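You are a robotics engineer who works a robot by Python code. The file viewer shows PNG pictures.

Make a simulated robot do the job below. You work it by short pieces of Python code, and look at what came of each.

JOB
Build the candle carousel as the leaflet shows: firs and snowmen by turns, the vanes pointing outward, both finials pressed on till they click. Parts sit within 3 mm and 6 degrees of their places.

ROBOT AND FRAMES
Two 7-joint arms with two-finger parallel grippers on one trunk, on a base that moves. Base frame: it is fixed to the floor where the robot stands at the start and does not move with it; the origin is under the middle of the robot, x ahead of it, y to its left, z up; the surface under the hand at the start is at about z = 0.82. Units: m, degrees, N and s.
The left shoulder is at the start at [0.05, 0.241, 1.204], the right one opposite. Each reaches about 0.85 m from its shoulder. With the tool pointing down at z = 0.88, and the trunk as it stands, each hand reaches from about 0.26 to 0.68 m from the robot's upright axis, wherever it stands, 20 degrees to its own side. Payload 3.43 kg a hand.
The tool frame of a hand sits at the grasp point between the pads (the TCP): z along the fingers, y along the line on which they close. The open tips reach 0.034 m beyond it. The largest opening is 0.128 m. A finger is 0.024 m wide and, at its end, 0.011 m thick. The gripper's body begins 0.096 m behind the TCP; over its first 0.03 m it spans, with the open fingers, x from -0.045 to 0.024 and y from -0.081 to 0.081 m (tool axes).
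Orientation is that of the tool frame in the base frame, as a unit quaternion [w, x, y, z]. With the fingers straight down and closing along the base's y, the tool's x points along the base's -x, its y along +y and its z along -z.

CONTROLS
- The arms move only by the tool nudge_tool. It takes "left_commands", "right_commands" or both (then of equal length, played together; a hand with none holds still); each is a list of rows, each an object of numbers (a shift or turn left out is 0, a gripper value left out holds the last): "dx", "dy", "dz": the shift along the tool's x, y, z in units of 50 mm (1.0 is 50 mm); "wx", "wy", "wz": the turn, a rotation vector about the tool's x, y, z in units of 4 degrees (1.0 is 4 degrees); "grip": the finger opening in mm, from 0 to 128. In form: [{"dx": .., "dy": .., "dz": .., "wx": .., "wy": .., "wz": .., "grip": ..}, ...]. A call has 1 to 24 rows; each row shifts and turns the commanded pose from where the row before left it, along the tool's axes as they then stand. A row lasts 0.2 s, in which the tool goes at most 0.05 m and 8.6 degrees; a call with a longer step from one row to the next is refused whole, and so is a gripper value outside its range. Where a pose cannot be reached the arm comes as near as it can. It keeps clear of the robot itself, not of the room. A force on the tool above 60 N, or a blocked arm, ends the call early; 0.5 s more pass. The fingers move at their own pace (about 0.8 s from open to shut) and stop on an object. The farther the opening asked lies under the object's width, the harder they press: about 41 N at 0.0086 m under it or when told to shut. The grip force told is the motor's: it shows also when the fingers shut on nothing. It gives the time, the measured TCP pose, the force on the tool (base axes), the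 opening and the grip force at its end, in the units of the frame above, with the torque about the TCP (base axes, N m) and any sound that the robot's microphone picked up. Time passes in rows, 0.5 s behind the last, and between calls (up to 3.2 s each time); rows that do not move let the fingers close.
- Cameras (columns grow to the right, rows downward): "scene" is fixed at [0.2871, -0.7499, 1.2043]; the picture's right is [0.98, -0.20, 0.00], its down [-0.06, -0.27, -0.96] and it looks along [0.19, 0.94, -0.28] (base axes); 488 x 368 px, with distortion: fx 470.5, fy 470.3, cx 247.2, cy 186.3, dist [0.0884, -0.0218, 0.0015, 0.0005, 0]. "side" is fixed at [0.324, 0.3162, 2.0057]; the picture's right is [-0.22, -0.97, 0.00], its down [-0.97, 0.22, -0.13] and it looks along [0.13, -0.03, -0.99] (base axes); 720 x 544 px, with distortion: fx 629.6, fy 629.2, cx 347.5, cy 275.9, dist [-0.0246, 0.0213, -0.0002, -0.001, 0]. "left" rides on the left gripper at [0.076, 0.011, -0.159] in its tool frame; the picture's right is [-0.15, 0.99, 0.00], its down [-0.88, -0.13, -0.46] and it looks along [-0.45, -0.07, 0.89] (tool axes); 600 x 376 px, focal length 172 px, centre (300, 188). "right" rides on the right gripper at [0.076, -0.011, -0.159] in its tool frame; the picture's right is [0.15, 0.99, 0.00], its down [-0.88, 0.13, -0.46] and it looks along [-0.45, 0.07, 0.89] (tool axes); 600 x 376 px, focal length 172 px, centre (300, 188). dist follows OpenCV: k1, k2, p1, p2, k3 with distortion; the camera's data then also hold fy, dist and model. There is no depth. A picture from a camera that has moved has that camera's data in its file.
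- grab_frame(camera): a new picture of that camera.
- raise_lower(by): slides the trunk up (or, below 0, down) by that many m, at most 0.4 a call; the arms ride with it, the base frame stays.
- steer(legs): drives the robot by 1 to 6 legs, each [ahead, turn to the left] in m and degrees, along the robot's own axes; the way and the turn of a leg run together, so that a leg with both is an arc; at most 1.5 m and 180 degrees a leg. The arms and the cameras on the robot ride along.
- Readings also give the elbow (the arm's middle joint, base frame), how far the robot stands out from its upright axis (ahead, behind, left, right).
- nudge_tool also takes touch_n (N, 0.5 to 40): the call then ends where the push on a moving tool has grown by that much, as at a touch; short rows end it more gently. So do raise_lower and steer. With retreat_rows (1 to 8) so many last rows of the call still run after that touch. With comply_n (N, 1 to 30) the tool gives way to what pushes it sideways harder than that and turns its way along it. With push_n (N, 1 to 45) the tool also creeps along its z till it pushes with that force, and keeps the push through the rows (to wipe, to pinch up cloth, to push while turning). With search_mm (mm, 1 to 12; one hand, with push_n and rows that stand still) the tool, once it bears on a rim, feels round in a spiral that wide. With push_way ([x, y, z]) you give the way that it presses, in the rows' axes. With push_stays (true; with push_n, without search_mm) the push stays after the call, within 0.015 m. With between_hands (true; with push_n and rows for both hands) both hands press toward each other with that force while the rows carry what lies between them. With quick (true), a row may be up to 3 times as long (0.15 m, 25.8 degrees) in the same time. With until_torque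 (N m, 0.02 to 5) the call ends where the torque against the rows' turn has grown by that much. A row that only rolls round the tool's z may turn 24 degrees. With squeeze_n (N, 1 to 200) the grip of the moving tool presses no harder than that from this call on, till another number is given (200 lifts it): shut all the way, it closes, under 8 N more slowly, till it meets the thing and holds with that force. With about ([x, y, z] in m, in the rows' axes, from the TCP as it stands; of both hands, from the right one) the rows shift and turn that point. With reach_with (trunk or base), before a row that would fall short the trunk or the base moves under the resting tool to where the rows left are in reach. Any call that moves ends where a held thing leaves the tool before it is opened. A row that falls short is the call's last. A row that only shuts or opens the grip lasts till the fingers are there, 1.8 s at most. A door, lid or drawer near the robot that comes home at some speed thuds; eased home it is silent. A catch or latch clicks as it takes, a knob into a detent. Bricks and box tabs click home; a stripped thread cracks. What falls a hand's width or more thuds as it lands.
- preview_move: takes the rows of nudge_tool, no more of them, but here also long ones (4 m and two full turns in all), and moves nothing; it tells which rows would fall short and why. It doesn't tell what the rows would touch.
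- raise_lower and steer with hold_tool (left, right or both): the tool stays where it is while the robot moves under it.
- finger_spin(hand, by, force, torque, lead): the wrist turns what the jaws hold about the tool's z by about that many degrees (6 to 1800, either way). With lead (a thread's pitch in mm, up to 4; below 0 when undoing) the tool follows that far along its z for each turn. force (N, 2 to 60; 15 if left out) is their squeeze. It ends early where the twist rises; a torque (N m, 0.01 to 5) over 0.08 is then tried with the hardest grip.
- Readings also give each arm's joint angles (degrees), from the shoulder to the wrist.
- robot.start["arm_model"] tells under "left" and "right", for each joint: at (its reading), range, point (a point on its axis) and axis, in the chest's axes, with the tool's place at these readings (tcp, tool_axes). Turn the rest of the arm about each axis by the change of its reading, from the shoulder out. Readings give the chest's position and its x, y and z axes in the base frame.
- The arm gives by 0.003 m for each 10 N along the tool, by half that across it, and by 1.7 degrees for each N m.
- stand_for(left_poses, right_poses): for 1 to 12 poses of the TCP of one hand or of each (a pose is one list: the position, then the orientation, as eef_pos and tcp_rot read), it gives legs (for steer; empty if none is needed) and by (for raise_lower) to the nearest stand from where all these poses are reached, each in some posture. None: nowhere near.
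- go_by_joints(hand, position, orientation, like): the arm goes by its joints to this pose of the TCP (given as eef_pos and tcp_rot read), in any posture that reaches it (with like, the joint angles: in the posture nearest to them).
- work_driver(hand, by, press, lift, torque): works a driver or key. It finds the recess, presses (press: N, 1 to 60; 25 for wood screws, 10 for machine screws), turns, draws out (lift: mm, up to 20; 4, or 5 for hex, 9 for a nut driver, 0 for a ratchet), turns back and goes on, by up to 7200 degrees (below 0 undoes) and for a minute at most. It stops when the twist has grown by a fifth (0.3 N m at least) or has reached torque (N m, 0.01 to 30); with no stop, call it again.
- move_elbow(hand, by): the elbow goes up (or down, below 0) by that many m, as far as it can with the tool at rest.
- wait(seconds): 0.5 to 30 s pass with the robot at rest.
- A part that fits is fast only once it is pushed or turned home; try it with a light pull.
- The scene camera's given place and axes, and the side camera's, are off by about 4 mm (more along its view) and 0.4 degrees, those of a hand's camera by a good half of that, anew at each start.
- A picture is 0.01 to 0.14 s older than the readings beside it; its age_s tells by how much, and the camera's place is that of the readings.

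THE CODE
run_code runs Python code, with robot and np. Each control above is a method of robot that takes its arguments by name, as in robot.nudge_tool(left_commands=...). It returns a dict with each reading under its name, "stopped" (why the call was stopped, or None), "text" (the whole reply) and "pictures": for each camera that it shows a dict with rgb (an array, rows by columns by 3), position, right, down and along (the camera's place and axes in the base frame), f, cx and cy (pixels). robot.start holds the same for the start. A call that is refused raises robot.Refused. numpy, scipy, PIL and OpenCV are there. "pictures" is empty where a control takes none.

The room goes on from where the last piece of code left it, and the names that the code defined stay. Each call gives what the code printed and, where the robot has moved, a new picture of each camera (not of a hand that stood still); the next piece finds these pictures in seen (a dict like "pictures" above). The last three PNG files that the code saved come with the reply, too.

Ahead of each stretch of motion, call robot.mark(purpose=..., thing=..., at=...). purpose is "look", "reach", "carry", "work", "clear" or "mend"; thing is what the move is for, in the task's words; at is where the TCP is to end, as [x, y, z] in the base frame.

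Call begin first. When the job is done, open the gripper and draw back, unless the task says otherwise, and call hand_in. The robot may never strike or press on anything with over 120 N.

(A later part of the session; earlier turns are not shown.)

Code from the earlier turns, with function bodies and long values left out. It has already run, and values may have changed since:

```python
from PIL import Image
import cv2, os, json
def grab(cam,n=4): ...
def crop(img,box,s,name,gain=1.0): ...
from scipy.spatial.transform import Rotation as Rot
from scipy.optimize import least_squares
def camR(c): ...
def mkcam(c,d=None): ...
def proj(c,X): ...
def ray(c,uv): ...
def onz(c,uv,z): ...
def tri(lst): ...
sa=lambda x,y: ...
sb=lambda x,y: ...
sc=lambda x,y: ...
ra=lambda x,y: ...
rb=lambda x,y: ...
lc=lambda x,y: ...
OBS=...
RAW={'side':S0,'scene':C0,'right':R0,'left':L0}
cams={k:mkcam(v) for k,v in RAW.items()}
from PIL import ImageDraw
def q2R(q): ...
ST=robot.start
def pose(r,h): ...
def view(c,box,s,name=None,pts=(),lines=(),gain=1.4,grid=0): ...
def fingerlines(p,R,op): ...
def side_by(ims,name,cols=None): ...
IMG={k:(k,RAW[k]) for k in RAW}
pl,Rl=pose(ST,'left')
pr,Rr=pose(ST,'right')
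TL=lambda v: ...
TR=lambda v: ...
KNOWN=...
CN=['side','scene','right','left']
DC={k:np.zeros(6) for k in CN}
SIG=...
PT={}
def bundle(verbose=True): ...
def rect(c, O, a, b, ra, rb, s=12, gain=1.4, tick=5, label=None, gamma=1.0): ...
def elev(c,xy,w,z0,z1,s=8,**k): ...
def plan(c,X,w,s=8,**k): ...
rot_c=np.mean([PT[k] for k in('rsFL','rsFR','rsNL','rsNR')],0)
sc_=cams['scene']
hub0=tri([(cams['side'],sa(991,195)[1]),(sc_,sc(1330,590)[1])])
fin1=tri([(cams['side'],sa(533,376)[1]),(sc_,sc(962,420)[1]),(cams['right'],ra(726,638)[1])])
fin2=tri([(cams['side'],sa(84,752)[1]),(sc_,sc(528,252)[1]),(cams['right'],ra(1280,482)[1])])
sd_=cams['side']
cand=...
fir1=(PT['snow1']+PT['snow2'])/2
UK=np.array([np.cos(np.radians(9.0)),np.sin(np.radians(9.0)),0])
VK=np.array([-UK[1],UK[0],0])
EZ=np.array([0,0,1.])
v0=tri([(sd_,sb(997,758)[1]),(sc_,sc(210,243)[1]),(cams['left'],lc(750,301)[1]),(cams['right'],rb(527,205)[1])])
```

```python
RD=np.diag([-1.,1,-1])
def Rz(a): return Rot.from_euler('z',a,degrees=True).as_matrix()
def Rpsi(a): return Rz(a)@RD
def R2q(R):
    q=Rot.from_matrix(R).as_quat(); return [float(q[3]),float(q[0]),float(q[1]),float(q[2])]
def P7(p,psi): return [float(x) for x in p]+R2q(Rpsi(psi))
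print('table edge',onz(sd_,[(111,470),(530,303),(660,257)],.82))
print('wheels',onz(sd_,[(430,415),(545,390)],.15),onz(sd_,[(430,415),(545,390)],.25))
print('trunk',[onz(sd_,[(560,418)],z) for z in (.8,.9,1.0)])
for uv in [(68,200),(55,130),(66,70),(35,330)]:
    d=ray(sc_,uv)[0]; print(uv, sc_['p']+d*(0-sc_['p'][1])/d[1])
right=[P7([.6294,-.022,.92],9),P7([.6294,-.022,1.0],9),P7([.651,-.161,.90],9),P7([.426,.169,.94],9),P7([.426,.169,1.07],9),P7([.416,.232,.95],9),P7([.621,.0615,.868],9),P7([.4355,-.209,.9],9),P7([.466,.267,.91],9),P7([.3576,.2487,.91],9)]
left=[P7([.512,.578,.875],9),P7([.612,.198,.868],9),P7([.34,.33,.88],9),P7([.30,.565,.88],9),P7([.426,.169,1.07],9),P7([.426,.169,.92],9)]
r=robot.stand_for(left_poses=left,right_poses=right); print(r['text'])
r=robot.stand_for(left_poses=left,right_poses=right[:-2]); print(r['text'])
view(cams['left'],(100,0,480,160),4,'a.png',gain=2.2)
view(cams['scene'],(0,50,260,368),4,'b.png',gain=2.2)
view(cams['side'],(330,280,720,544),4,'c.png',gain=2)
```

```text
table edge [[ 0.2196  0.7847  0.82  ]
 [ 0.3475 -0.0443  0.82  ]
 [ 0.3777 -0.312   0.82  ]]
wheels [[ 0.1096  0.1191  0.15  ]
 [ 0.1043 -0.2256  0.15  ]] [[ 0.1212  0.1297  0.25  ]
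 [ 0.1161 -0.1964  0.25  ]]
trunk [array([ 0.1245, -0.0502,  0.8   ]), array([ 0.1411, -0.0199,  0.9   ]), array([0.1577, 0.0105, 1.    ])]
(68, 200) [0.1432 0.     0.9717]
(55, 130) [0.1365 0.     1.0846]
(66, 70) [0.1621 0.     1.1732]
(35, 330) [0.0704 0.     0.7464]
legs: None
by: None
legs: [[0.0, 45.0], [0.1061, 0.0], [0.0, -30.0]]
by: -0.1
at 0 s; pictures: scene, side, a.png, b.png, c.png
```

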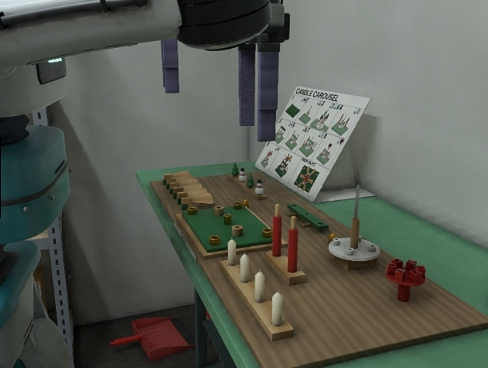

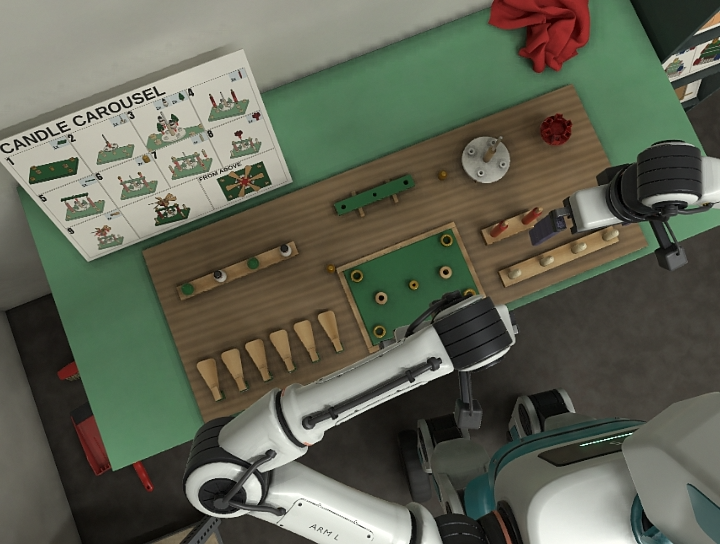

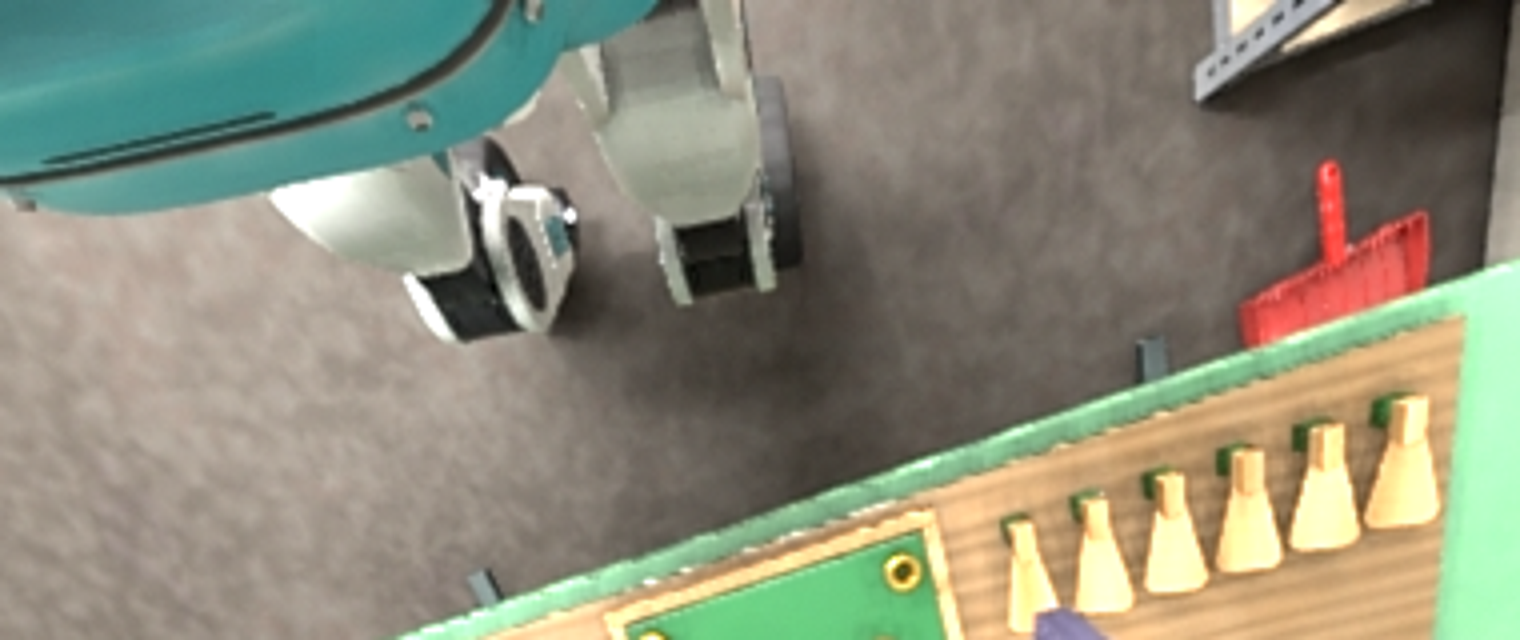

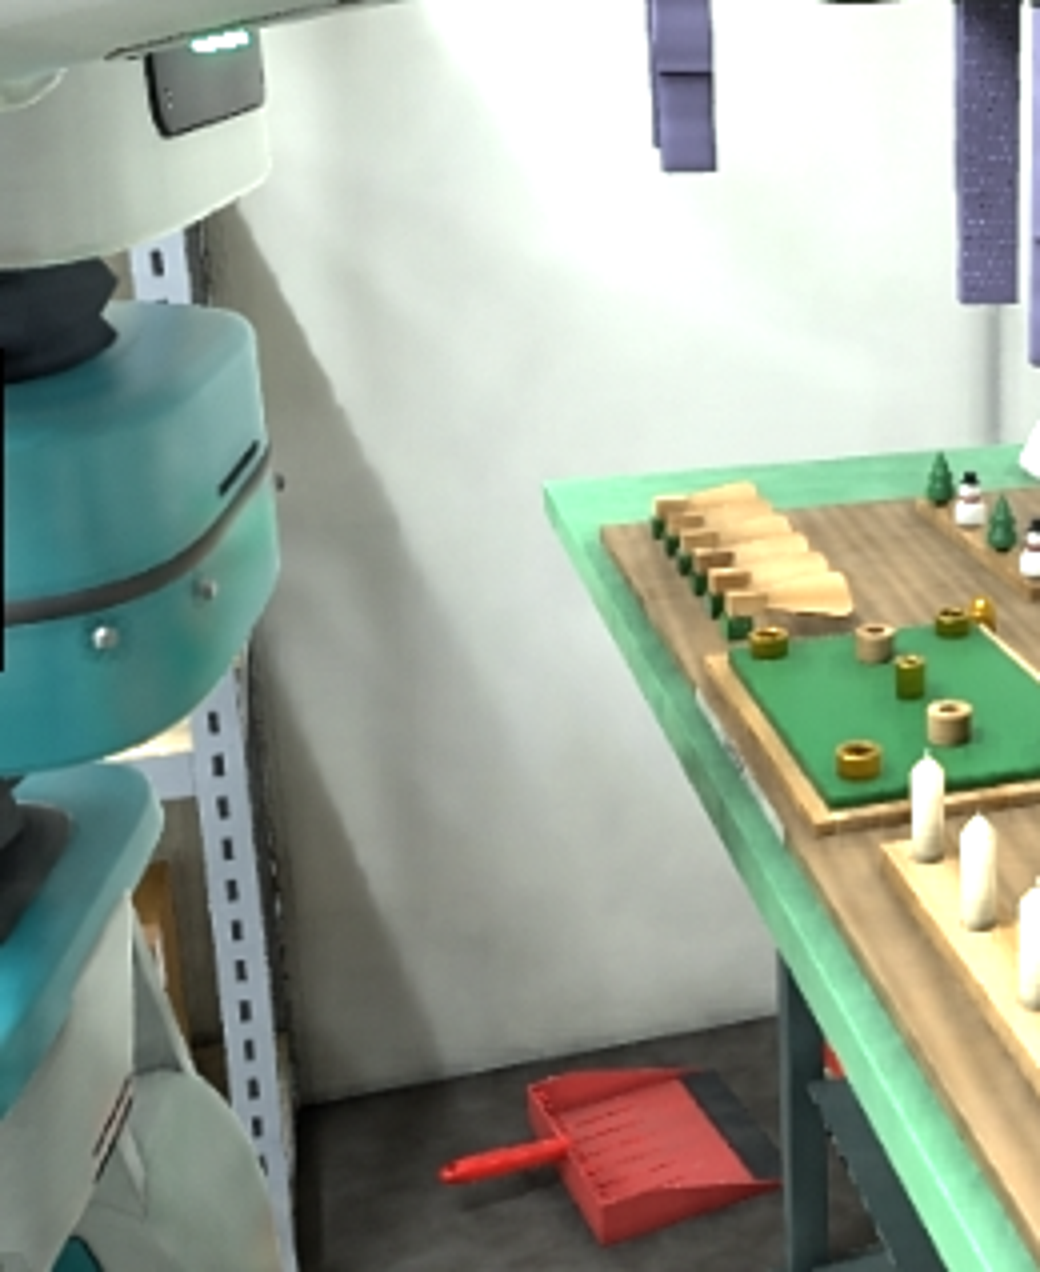

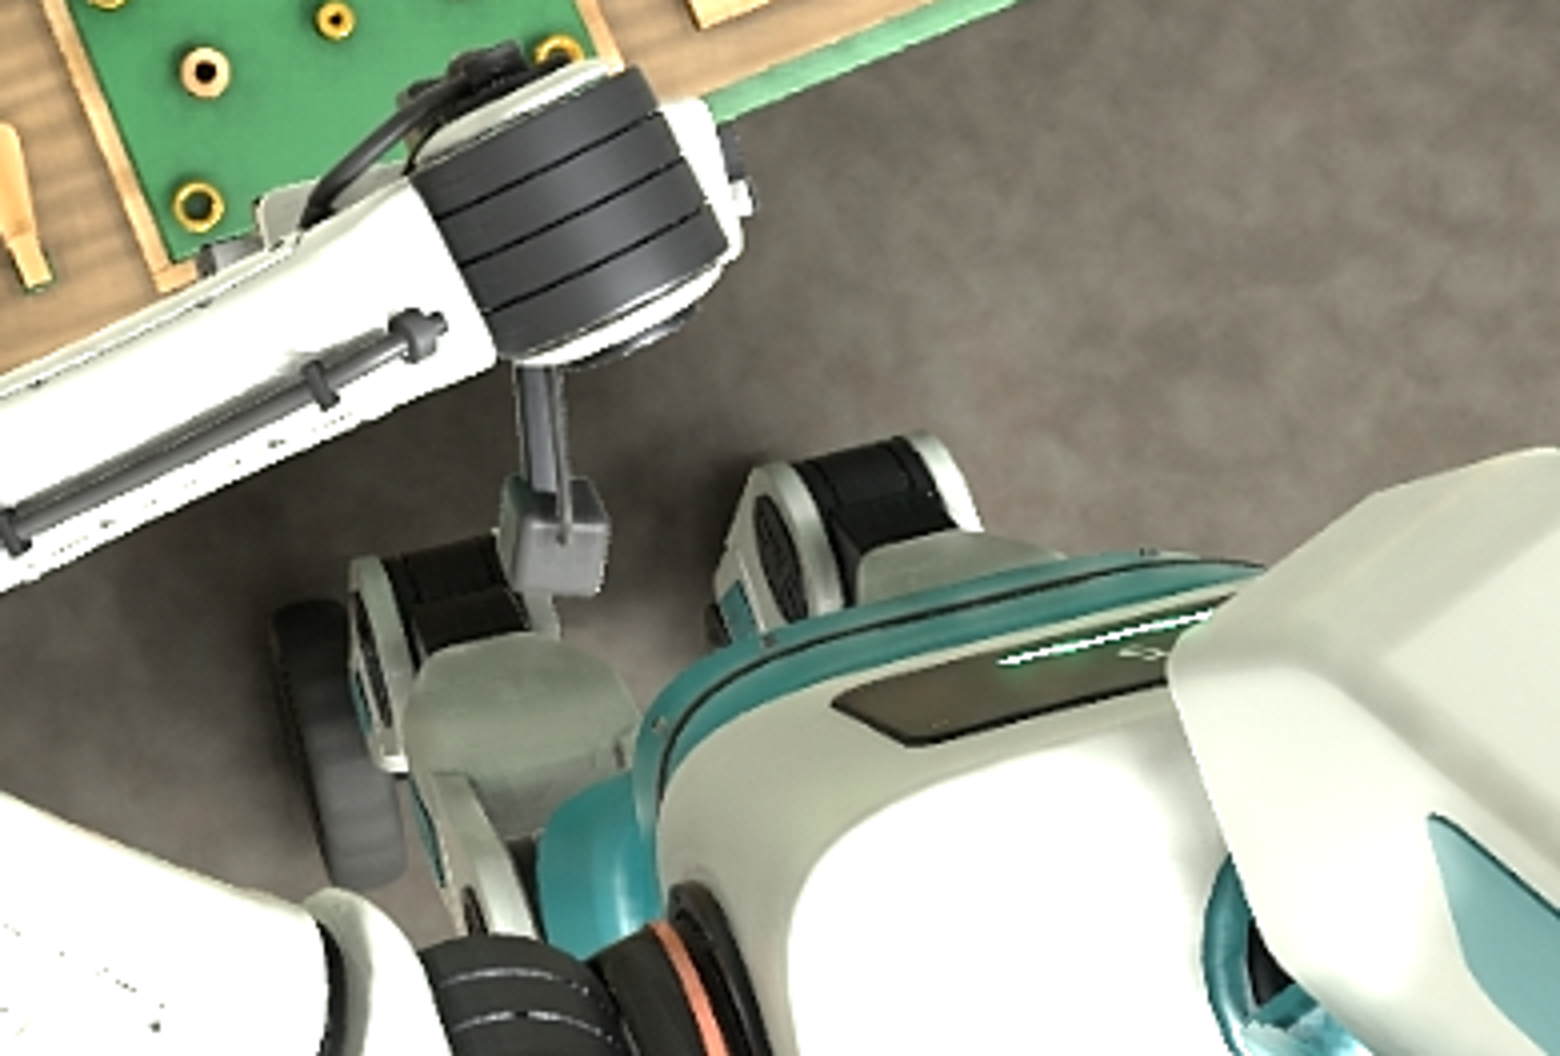

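```python
AM=ST['arm_model']
def rodr(a,t):
    K=np.array([[0,-a[2],a[1]],[a[2],0,-a[0]],[-a[1],a[0],0]]); return np.eye(3)+np.sin(t)*K+(1-np.cos(t))*K@K
ARM={h:dict(at=np.array(AM[h]['at']),rg=np.array(AM[h]['range']),pt=np.array(AM[h]['point']),ax=np.array([np.array(a)/np.linalg.norm(a) for a in AM[h]['axis']]),tcp=np.array(AM[h]['tcp']),R=np.array(AM[h]['tool_axes']).T) for h in('left','right')}
def fk(h,q):
    A=ARM[h]; R=np.eye(3); t=np.zeros(3); P=[];Ax=[]
    for i in range(7):
        p=R@A['pt'][i]+t; a=R@A['ax'][i]; P.append(p);Ax.append(a)
        Ri=rodr(a,np.radians(q[i]-A['at'][i])); R=Ri@R; t=Ri@(t-p)+p
    return R@A['tcp']+t,R@A['R'],np.array(P),np.array(Ax)
def ik(h,p,R,q0,it=120,wc=0.03):
    A=ARM[h]; q=np.array(q0,float); lo,hi=A['rg'].T
    for k in range(it):
        x,Rx,P,Ax=fk(h,q)
        e=np.concatenate([p-x,0.3*Rot.from_matrix(R@Rx.T).as_rotvec()])
        J=np.concatenate([np.cross(Ax,x-P).T,0.3*Ax.T])
        Jp=J.T@np.linalg.inv(J@J.T+1e-4*np.eye(6))
        m=np.minimum(q-lo,hi-q); g=np.where(q-lo<hi-q,1,-1)*np.clip(25-m,0,None)/25
        dq=Jp@e+(np.eye(7)-Jp@J)@(g*wc*(k<it-15))
        dq*=min(1,0.2/max(np.abs(dq).max(),1e-9))
        q=np.clip(q+np.degrees(dq),lo,hi)
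    x,Rx,P,Ax=fk(h,q)
    return q,np.linalg.norm(p-x),np.degrees(np.linalg.norm(Rot.from_matrix(R@Rx.T).as_rotvec())),P[3]
KEY={'right':dict(rotor=([.6294,-.022,.915],9),rotorUp=([.6294,-.022,1.0],9),hub=([.651,-.161,.895],9),hubUp=([.651,-.161,1.05],9),bush=([.426,.169,.93],9),top=([.426,.169,1.08],9),pilL=([.416,.232,.95],9),fin=([.621,.0615,.868],9),c4=([.4355,-.209,.9],9),cupFR=([.494,.089,.91],9),cupNR=([.386,.071,.91],9),cupFL=([.466,.267,.91],9),cupNL=([.3576,.2487,.91],9),beam=([.612,.198,.868],9)),
'left':dict(fir=([.512,.578,.875],9),beam=([.612,.198,.868],9),v1=([.34,.33,.88],9),v6=([.30,.565,.88],9),top=([.426,.169,1.08],9),top2=([.426,.169,1.08],-171),fig=([.426,.169,.92],9),c1=([.405,-.016,.9],9),cupNL=([.3576,.2487,.91],9))}
def evalstand(x,y,hd,z=1.2053):
    Rb=Rz(hd); c=np.array([x,y,z]); print('stand',x,y,hd,z)
    for h in KEY:
        for k,(p,psi) in KEY[h].items():
            q,e,er,el=ik(h,Rb.T@(np.array(p)-c),Rb.T@Rpsi(psi),ST[h+'_joint angles'])
            m=np.minimum(q-ARM[h]['rg'][:,0],ARM[h]['rg'][:,1]-q)
            print(' ',h[0],k.ljust(8),'err %.1f %.1f'%(e*1e3,er),q.round(0),'margin',m.min().round(0),m.argmin(),'elbow',(Rb@el+c).round(2))
evalstand(.07,.006,9)
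evalstand(.07,.04,9)
```

```text
stand 0.07 0.006 9 1.2053
  r rotor    err 0.0 0.0 [  81.   21.  -85.   72.  -99.   89. -129.] margin 26.0 5 elbow [ 0.46 -0.27  1.16]
  r rotorUp  err 0.0 0.0 [  93.   22.  -89.   73.  -88.   93. -129.] margin 22.0 5 elbow [ 0.46 -0.27  1.22]
  r hub      err 0.0 0.0 [  78.   39.  -83.   77.  -99.   86. -143.] margin 29.0 5 elbow [ 0.43 -0.36  1.15]
  r hubUp    err 0.0 0.0 [ 101.   39.  -93.   76.  -82.   96. -143.] margin 19.0 5 elbow [ 0.43 -0.36  1.25]
  r bush     err 0.0 0.0 [ 83.  -5. -90.  85. -97.  90. -90.] margin 18.0 1 elbow [ 0.45 -0.13  1.17]
  r top      err 0.0 0.0 [108.  -5. -89.  81. -72.  92. -93.] margin 18.0 1 elbow [ 0.44 -0.13  1.3 ]
  r pilL     err 0.0 0.0 [ 86. -17. -90.  69. -94.  90. -93.] margin 6.0 1 elbow [ 0.43 -0.07  1.19]
  r fin      err 0.0 0.0 [  78.    6.  -88.   57. -101.   84. -128.] margin 29.0 1 elbow [ 0.46 -0.19  1.14]
  r c4       err 0.0 0.0 [  71.   69.  -84.  131. -103.   85. -118.] margin 13.0 3 elbow [ 0.32 -0.49  1.17]
  r cupFR    err 0.0 0.0 [  80.   10.  -89.   89.  -99.   89. -101.] margin 26.0 5 elbow [ 0.46 -0.21  1.15]
  r cupNR    err 0.0 0.0 [  80.   12.  -92.  111. -101.   90.  -80.] margin 25.0 5 elbow [ 0.46 -0.22  1.15]
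  r cupFL    err 44.5 4.2 [  81.  -23.  -90.   43.  -98.   87. -109.] margin 0.0 1 elbow [ 0.41 -0.04  1.16]
  r cupNL    err 0.0 0.0 [ 80. -22. -92.  72. -99.  89. -86.] margin 1.0 1 elbow [ 0.41 -0.05  1.16]
  r beam     err 104.4 9.0 [  79.  -23.  -88.    3.  -99.   80. -144.] margin 0.0 1 elbow [ 0.4  -0.04  1.15]
  l fir      err 0.0 0.0 [ 83.  57. -98.  60.  93. -76.   3.] margin 39.0 5 elbow [0.22 0.53 1.18]
  l beam     err 0.0 0.0 [ 84.  16. -99.  62.  89. -78.  47.] margin 37.0 5 elbow [0.37 0.36 1.17]
  l v1       err 0.0 0.0 [  85.   71. -105.  132.   75.  -77.   63.] margin 12.0 3 elbow [0.15 0.55 1.19]
  l v6       err 0.0 0.0 [  90.   98. -106.  108.   85.  -74.   11.] margin 36.0 3 elbow [0.01 0.55 1.2 ]
  l top      err 0.0 0.0 [112.  34. -94. 113. 110. -91.  79.] margin 24.0 5 elbow [0.3  0.44 1.3 ]
  l top2     err 0.0 0.0 [ 107.   34.  -89.  113.  108.  -94. -100.] margin 21.0 5 elbow [0.31 0.45 1.29]
  l fig      err 0.0 0.0 [  92.   33. -101.  116.   87.  -80.   83.] margin 28.0 3 elbow [0.32 0.45 1.21]
  l c1       err 0.0 0.0 [  91.   -1. -103.   99.   89.  -77.  100.] margin 22.0 1 elbow [0.39 0.28 1.21]
  l cupNL    err 0.0 0.0 [  89.   54. -103.  133.   81.  -81.   79.] margin 11.0 3 elbow [0.24 0.52 1.2 ]
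stand 0.07 0.04 9 1.2053
  r rotor    err 0.0 0.0 [  80.   27.  -84.   76.  -99.   89. -131.] margin 26.0 5 elbow [ 0.45 -0.27  1.16]
  r rotorUp  err 0.0 0.0 [  93.   27.  -89.   77.  -88.   93. -130.] margin 22.0 5 elbow [ 0.46 -0.27  1.22]
  r hub      err 0.0 0.0 [  77.   43.  -83.   78.  -99.   86. -146.] margin 26.0 6 elbow [ 0.42 -0.35  1.15]
  r hubUp    err 0.0 0.0 [ 101.   43.  -93.   77.  -83.   96. -146.] margin 19.0 5 elbow [ 0.42 -0.35  1.25]
  r bush     err 0.0 0.0 [ 83.   1. -90.  93. -97.  90. -89.] margin 24.0 1 elbow [ 0.46 -0.13  1.17]
  r top      err 0.0 0.0 [108.   1. -88.  89. -73.  92. -91.] margin 23.0 5 elbow [ 0.45 -0.13  1.3 ]
  r pilL     err 0.0 0.0 [ 86. -11. -90.  79. -94.  90. -90.] margin 12.0 1 elbow [ 0.44 -0.07  1.19]
  r fin      err 0.0 0.0 [  77.   12.  -88.   64. -101.   84. -128.] margin 31.0 5 elbow [ 0.46 -0.19  1.14]
  r c4       err 0.0 0.0 [  70.   76.  -84.  131. -102.   83. -124.] margin 13.0 3 elbow [ 0.29 -0.47  1.18]
  r cupFR    err 0.0 0.0 [  80.   16.  -89.   95. -100.   89. -101.] margin 26.0 5 elbow [ 0.46 -0.21  1.15]
  r cupNR    err 0.0 0.0 [  79.   18.  -92.  117. -101.   90.  -81.] margin 25.0 5 elbow [ 0.46 -0.22  1.15]
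  r cupFL    err 0.0 0.0 [  81.  -19.  -91.   57.  -98.   87. -104.] margin 4.0 1 elbow [ 0.42 -0.03  1.16]
  r cupNL    err 0.0 0.0 [  80.  -16.  -92.   82. -100.   89.  -82.] margin 7.0 1 elbow [ 0.43 -0.04  1.15]
  r beam     err 0.0 0.0 [  78.  -20.  -89.   22.  -99.   82. -137.] margin 3.0 1 elbow [ 0.41 -0.02  1.15]
  l fir      err 0.0 0.0 [ 83.  58. -98.  68.  92. -76.  10.] margin 39.0 5 elbow [0.22 0.56 1.18]
  l beam     err 0.0 0.0 [ 84.  11. -99.  61.  90. -78.  50.] margin 34.0 1 elbow [0.38 0.37 1.17]
  l v1       err 0.0 0.0 [  85.   65. -105.  134.   74.  -77.   71.] margin 10.0 3 elbow [0.19 0.58 1.19]
  l v6       err 0.0 0.0 [  89.   97. -106.  114.   83.  -74.   18.] margin 30.0 3 elbow [0.01 0.59 1.2 ]
  l top      err 0.0 0.0 [111.  28. -92. 111. 110. -90.  83.] margin 25.0 5 elbow [0.32 0.45 1.31]
  l top2     err 0.0 0.0 [107.  28. -88. 111. 108. -94. -96.] margin 21.0 5 elbow [0.33 0.45 1.29]
  l fig      err 0.0 0.0 [  92.   27. -102.  114.   87.  -79.   87.] margin 30.0 3 elbow [0.34 0.45 1.21]
  l c1       err 0.0 0.0 [  89.   -7. -101.   93.   88.  -79.  100.] margin 16.0 1 elbow [0.39 0.28 1.19]
  l cupNL    err 0.0 0.0 [  90.   47. -103.  132.   81.  -80.   86.] margin 12.0 3 elbow [0.27 0.53 1.2 ]
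at 0 s; pictures: none, as the robot has not moved
```

```python
import time
LAST=[ST]
def show(r,hands=('left','right')):
    LAST[0]=r
    print('t',r['time_s'],'stopped:',r['stopped'])
    for h in hands:
        if h+'_eef_pos' not in r: continue
        p,R=pose(r,h); e=Rot.from_matrix(R@RD.T).as_euler('ZYX',degrees=True)
        print(' ',h,p,'yaw/pitch/roll',e.round(2),'F',r[h+'_force'],'T',r[h+'_torque'],'open',r[h+'_opening'],'gf',r[h+'_finger_force'],'q',r[h+'_joint angles'])
    std=('time_s','left_','right_','trunk travel','robot x','stands out','chest ')
    for l in r['text'].split('\n'):
        if l.strip() and not l.startswith(std): print('  >',l)
robot.mark(purpose='reach',thing='rotor (stand nearer to the table)',at=[0.51,0.01,1.118])
r=robot.steer(legs=[[0.07,9.0]])
print(r['text']); show(r)
```

```text
time_s: 1.4
left_eef_pos: [0.3575, 0.2447, 1.1611]
left_tcp_rot: [0.0, -0.078, 0.997, -0.001]
left_force: [0.3, 0.3, 0.2]
left_torque: [-0.01, 0.01, -0.03]
left_opening: 0.1278
left_finger_force: 0.2
left_joint angles: [118.0, 50.2, -81.1, 120.8, 122.1, -105.5, 76.6]
left_elbow: [0.2314, 0.5037, 1.307]
right_eef_pos: [0.5115, 0.0105, 1.1173]
right_tcp_rot: [0.0, -0.079, 0.997, 0.0]
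right_force: [-0.1, 0.6, -0.4]
right_torque: [-0.05, -0.01, 0.0]
right_opening: 0.128
right_finger_force: 0.1
right_joint angles: [98.8, 20.7, -73.8, 92.7, -80.4, 108.7, -105.2]
right_elbow: [0.4587, -0.2706, 1.2548]
trunk travel left (down, up): [-0.375, 0.026]
robot x, y, heading: [0.0686, 0.006, 9.0]
stands out: [0.481, 0.28, 0.529, 0.397]
chest position: [0.0712, 0.0061, 1.2037]
chest axes: [[0.9878, 0.1556, -0.0006], [-0.1556, 0.9878, -0.0002], [0.0006, 0.0003, 1.0]]
t 1.4 stopped: None
  left [0.3575 0.2447 1.1611] yaw/pitch/roll [ 8.95  0.01 -0.11] F [0.3, 0.3, 0.2] T [-0.01, 0.01, -0.03] open 0.1278 gf 0.2 q [118.0, 50.2, -81.1, 120.8, 122.1, -105.5, 76.6]
  right [0.5115 0.0105 1.1173] yaw/pitch/roll [9.06 0.   0.  ] F [-0.1, 0.6, -0.4] T [-0.05, -0.01, 0.0] open 0.128 gf 0.1 q [98.8, 20.7, -73.8, 92.7, -80.4, 108.7, -105.2]
at 1 s; pictures: scene, right, left, side
```

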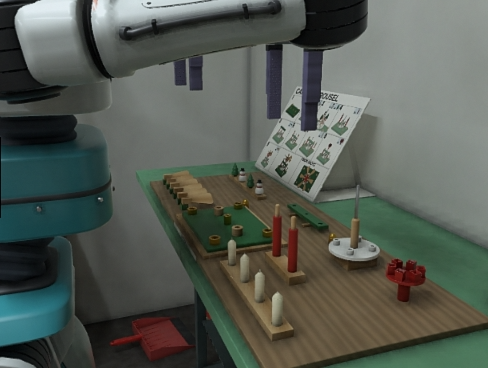

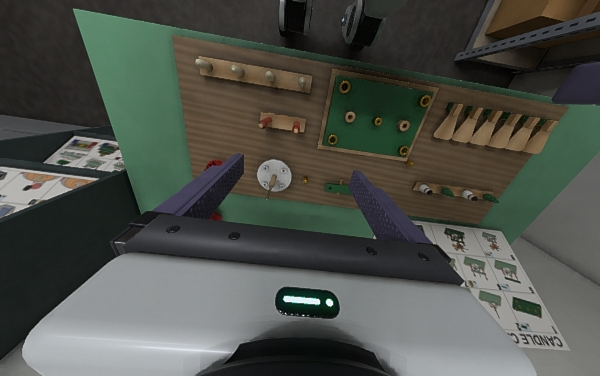

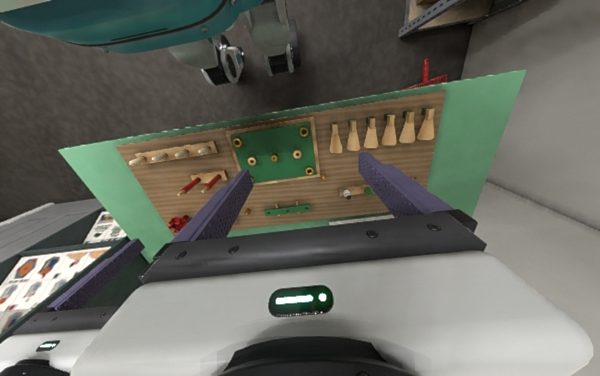

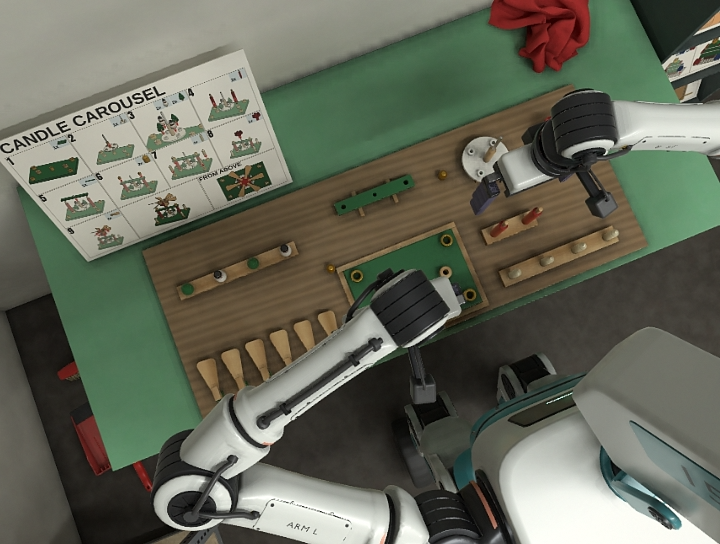

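```python
from scipy.spatial.transform import Slerp
STATE={}
def upd(r):
    for k,v in r.items():
        if k not in('pictures','text'): STATE[k]=v
upd(r)
IMG['R1']=('right',grab('right')); IMG['L1']=('left',grab('left')); IMG['S1']=('side',grab('side')); IMG['C1']=('scene',grab('scene'))
POSE1={h:pose(STATE,h) for h in('left','right')}
def cur(h): return pose(STATE,h)
def yaw(R): return Rot.from_matrix(R@RD.T).as_euler('ZYX',degrees=True)[0]
def dense(pts,blend):
    pts=[np.array(p,float) for p in pts]; out=[pts[0]]
    for i in range(1,len(pts)-1):
        a,b,c=pts[i-1],pts[i],pts[i+1]; la,lc_=np.linalg.norm(b-a),np.linalg.norm(c-b)
        bl=blend[i-1] if isinstance(blend,(list,tuple)) else blend
        ra_=min(bl,la*(.5 if i>1 else 1)); rc=min(bl,lc_*(.5 if i<len(pts)-2 else 1))
        A=b+(a-b)*ra_/max(la,1e-9); C=b+(c-b)*rc/max(lc_,1e-9)
        out+= [(1-t)**2*A+2*t*(1-t)*b+t*t*C for t in np.linspace(0,1,15)]
    out.append(pts[-1]); out=np.array(out)
    s=np.concatenate([[0],np.cumsum(np.linalg.norm(np.diff(out,axis=0),axis=1))])
    return out,s
def traj(h,wps,psi=None,Rend=None,dpsi=None,grip=None,gspan=(0,.6),rspan=(0,1),v=.04,a=.014,v0=None,v1=None,blend=.035,start=None):
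    p0,R0=start or cur(h)
    D,s=dense([p0]+list(wps),blend); L=s[-1]
    R1=Rend if Rend is not None else (Rpsi(psi) if psi is not None else R0)
    if dpsi is None: dpsi=(yaw(R1)-yaw(R0)+180)%360-180
    resid=Rot.from_matrix(R1@(Rz(dpsi)@R0).T).as_rotvec()
    ang=abs(dpsi)+np.degrees(np.linalg.norm(resid))
    S=np.linspace(0,L,600); v0=v0 or a*.5; v1=v1 or a*.4
    vv=np.minimum(v,np.minimum(np.sqrt(v0**2+2*a*S),np.sqrt(v1**2+2*a*(L-S))))
    fr=np.clip((S/max(L,1e-9)-rspan[0])/(rspan[1]-rspan[0]),0,1)
    dt=np.diff(S)/((vv[1:]+vv[:-1])/2); dt=np.maximum(dt,np.diff(fr)*ang/8.2)
    T=np.concatenate([[0],np.cumsum(dt)]); N=max(1,int(np.ceil(T[-1])))
    out=[]; g0=STATE[h+'_opening']*1000
    for k in range(1,N+1):
        sk=np.interp(T[-1]*k/N,T,S); f=np.interp(sk,S,fr) if L>1e-8 else k/N
        p=np.array([np.interp(sk,s,D[:,j]) for j in range(3)])
        R=Rot.from_rotvec(resid*f).as_matrix()@Rz(dpsi*f)@R0
        g=None
        if grip is not None and sk>=gspan[0]*L-1e-9: g=grip
        out.append((p,R,g))
    return out
def torows(h,tr,start=None):
    p,R=start or cur(h); rows=[]
    for p1,R1,g in tr:
        d=R.T@(p1-p)/.05; w=np.degrees(Rot.from_matrix(R.T@R1).as_rotvec())/4
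        row=dict(dx=float(d[0]),dy=float(d[1]),dz=float(d[2]),wx=float(w[0]),wy=float(w[1]),wz=float(w[2]))
        if g is not None: row['grip']=float(g)
        rows.append(row); p,R=p1,R1
    return rows
Z0=dict(dx=0.,dy=0.,dz=0.,wx=0.,wy=0.,wz=0.)
def play(left=None,right=None,preview=False,quiet=False,**kw):
    n=max(len(left or []),len(right or [])); r=None
    pad=lambda x:list(x)+[dict(Z0)]*(n-len(x))
    nch=int(np.ceil(n/24))
    for i in range(0,n,24):
        a={}
        if left: a['left_commands']=pad(left)[i:i+24]
        if right: a['right_commands']=pad(right)[i:i+24]
        if preview:
            print(robot.preview_move(**a)['text']); return
        r=robot.nudge_tool(**a,**kw); upd(r)
        if r['stopped']: break
    if not quiet: show(r,[h for h,x in(('left',left),('right',right)) if x])
    return r
def V(xy,z): return np.array([xy[0],xy[1],z])
ROT=(rot_c[:2]+PT['shaft'][:2])/2
tr=torows('right',traj('right',[V(ROT,1.07),V(ROT,.965)],psi=9,grip=45,blend=.045))
tl=torows('left',traj('left',[V(fir1,1.08),V(fir1,.985)],psi=9,grip=45,blend=.08))
print(len(tr),len(tl)); play(tl,tr,preview=True)
```

```text
8 11
every row is in reach
at 1 s; pictures: scene, side
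```

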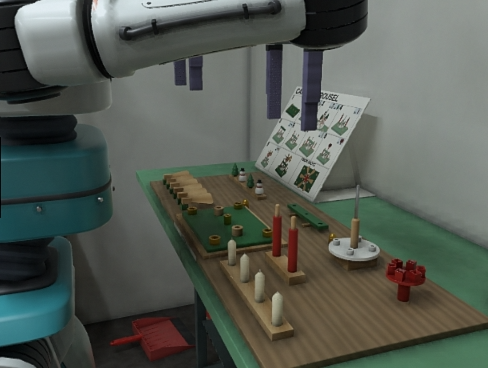

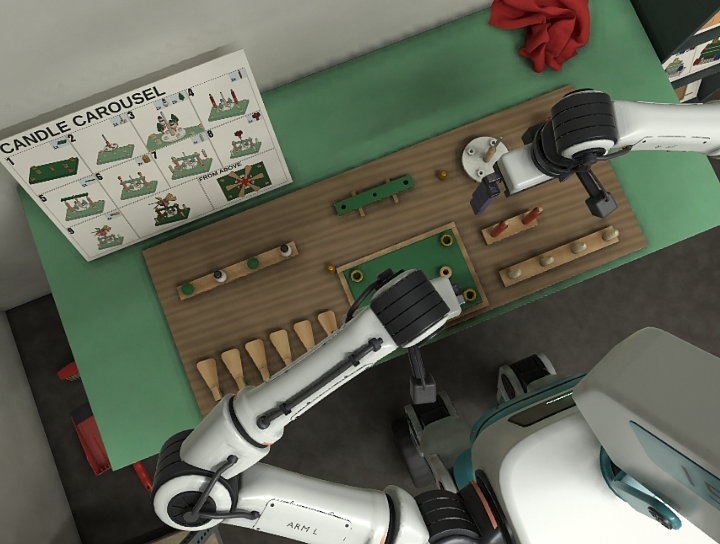

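```python
robot.mark(purpose='reach',thing='rotor',at=V(ROT,.965).tolist())
r=play(tl,tr)
print(V(ROT,.965),V(fir1,.985))
POSES={}
def snap(cam,name,n=3):
    IMG[name]=(cam,grab(cam,n)); cams[name]=mkcam(IMG[name][1],DC[cam])
    POSES[name]={h:(*cur(h),STATE[h+'_opening']) for h in('left','right')}
    return cams[name]
for k in('R1','L1','S1','C1'): cams[k]=mkcam(IMG[k][1],DC[IMG[k][0]])
c=snap('right','R2'); view(c,(200,60,420,260),6,'a.png',lines=fingerlines(*cur('right'),STATE['right_opening']),pts=list(PT.values()))
c=snap('left','L2'); view(c,(130,0,470,250),4.5,'b.png',lines=fingerlines(*cur('left'),STATE['left_opening']),pts=list(PT.values()))
c=snap('scene','C2'); view(c,(190,100,420,290),6,'c.png',lines=fingerlines(*cur('right'),STATE['right_opening'])+fingerlines(*cur('left'),STATE['left_opening']),pts=list(PT.values()))
snap('side','S2');
```

```text
t 4.0 stopped: None
  left [0.5323 0.4504 0.9837] yaw/pitch/roll [8.83 0.23 0.02] F [0.5, 0.5, -0.5] T [0.01, -0.02, -0.01] open 0.0449 gf 0.1 q [95.9, 53.9, -95.7, 80.2, 93.6, -89.9, 26.0]
  right [ 0.6294 -0.0222  0.965 ] yaw/pitch/roll [9.06 0.11 0.01] F [0.4, 0.0, -0.6] T [-0.01, 0.0, -0.01] open 0.0455 gf 0.1 q [90.1, 21.7, -90.2, 73.3, -89.9, 90.0, -128.4]
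  > left joints allow a turn about the tool's z of: [190.0, -140.0]
  > right joints allow a turn about the tool's z of: [300.0, -40.0]
[ 0.6296 -0.0219  0.965 ] [0.533 0.449 0.985]
at 4 s; pictures: scene, right, left, side, a.png, b.png, c.png
```

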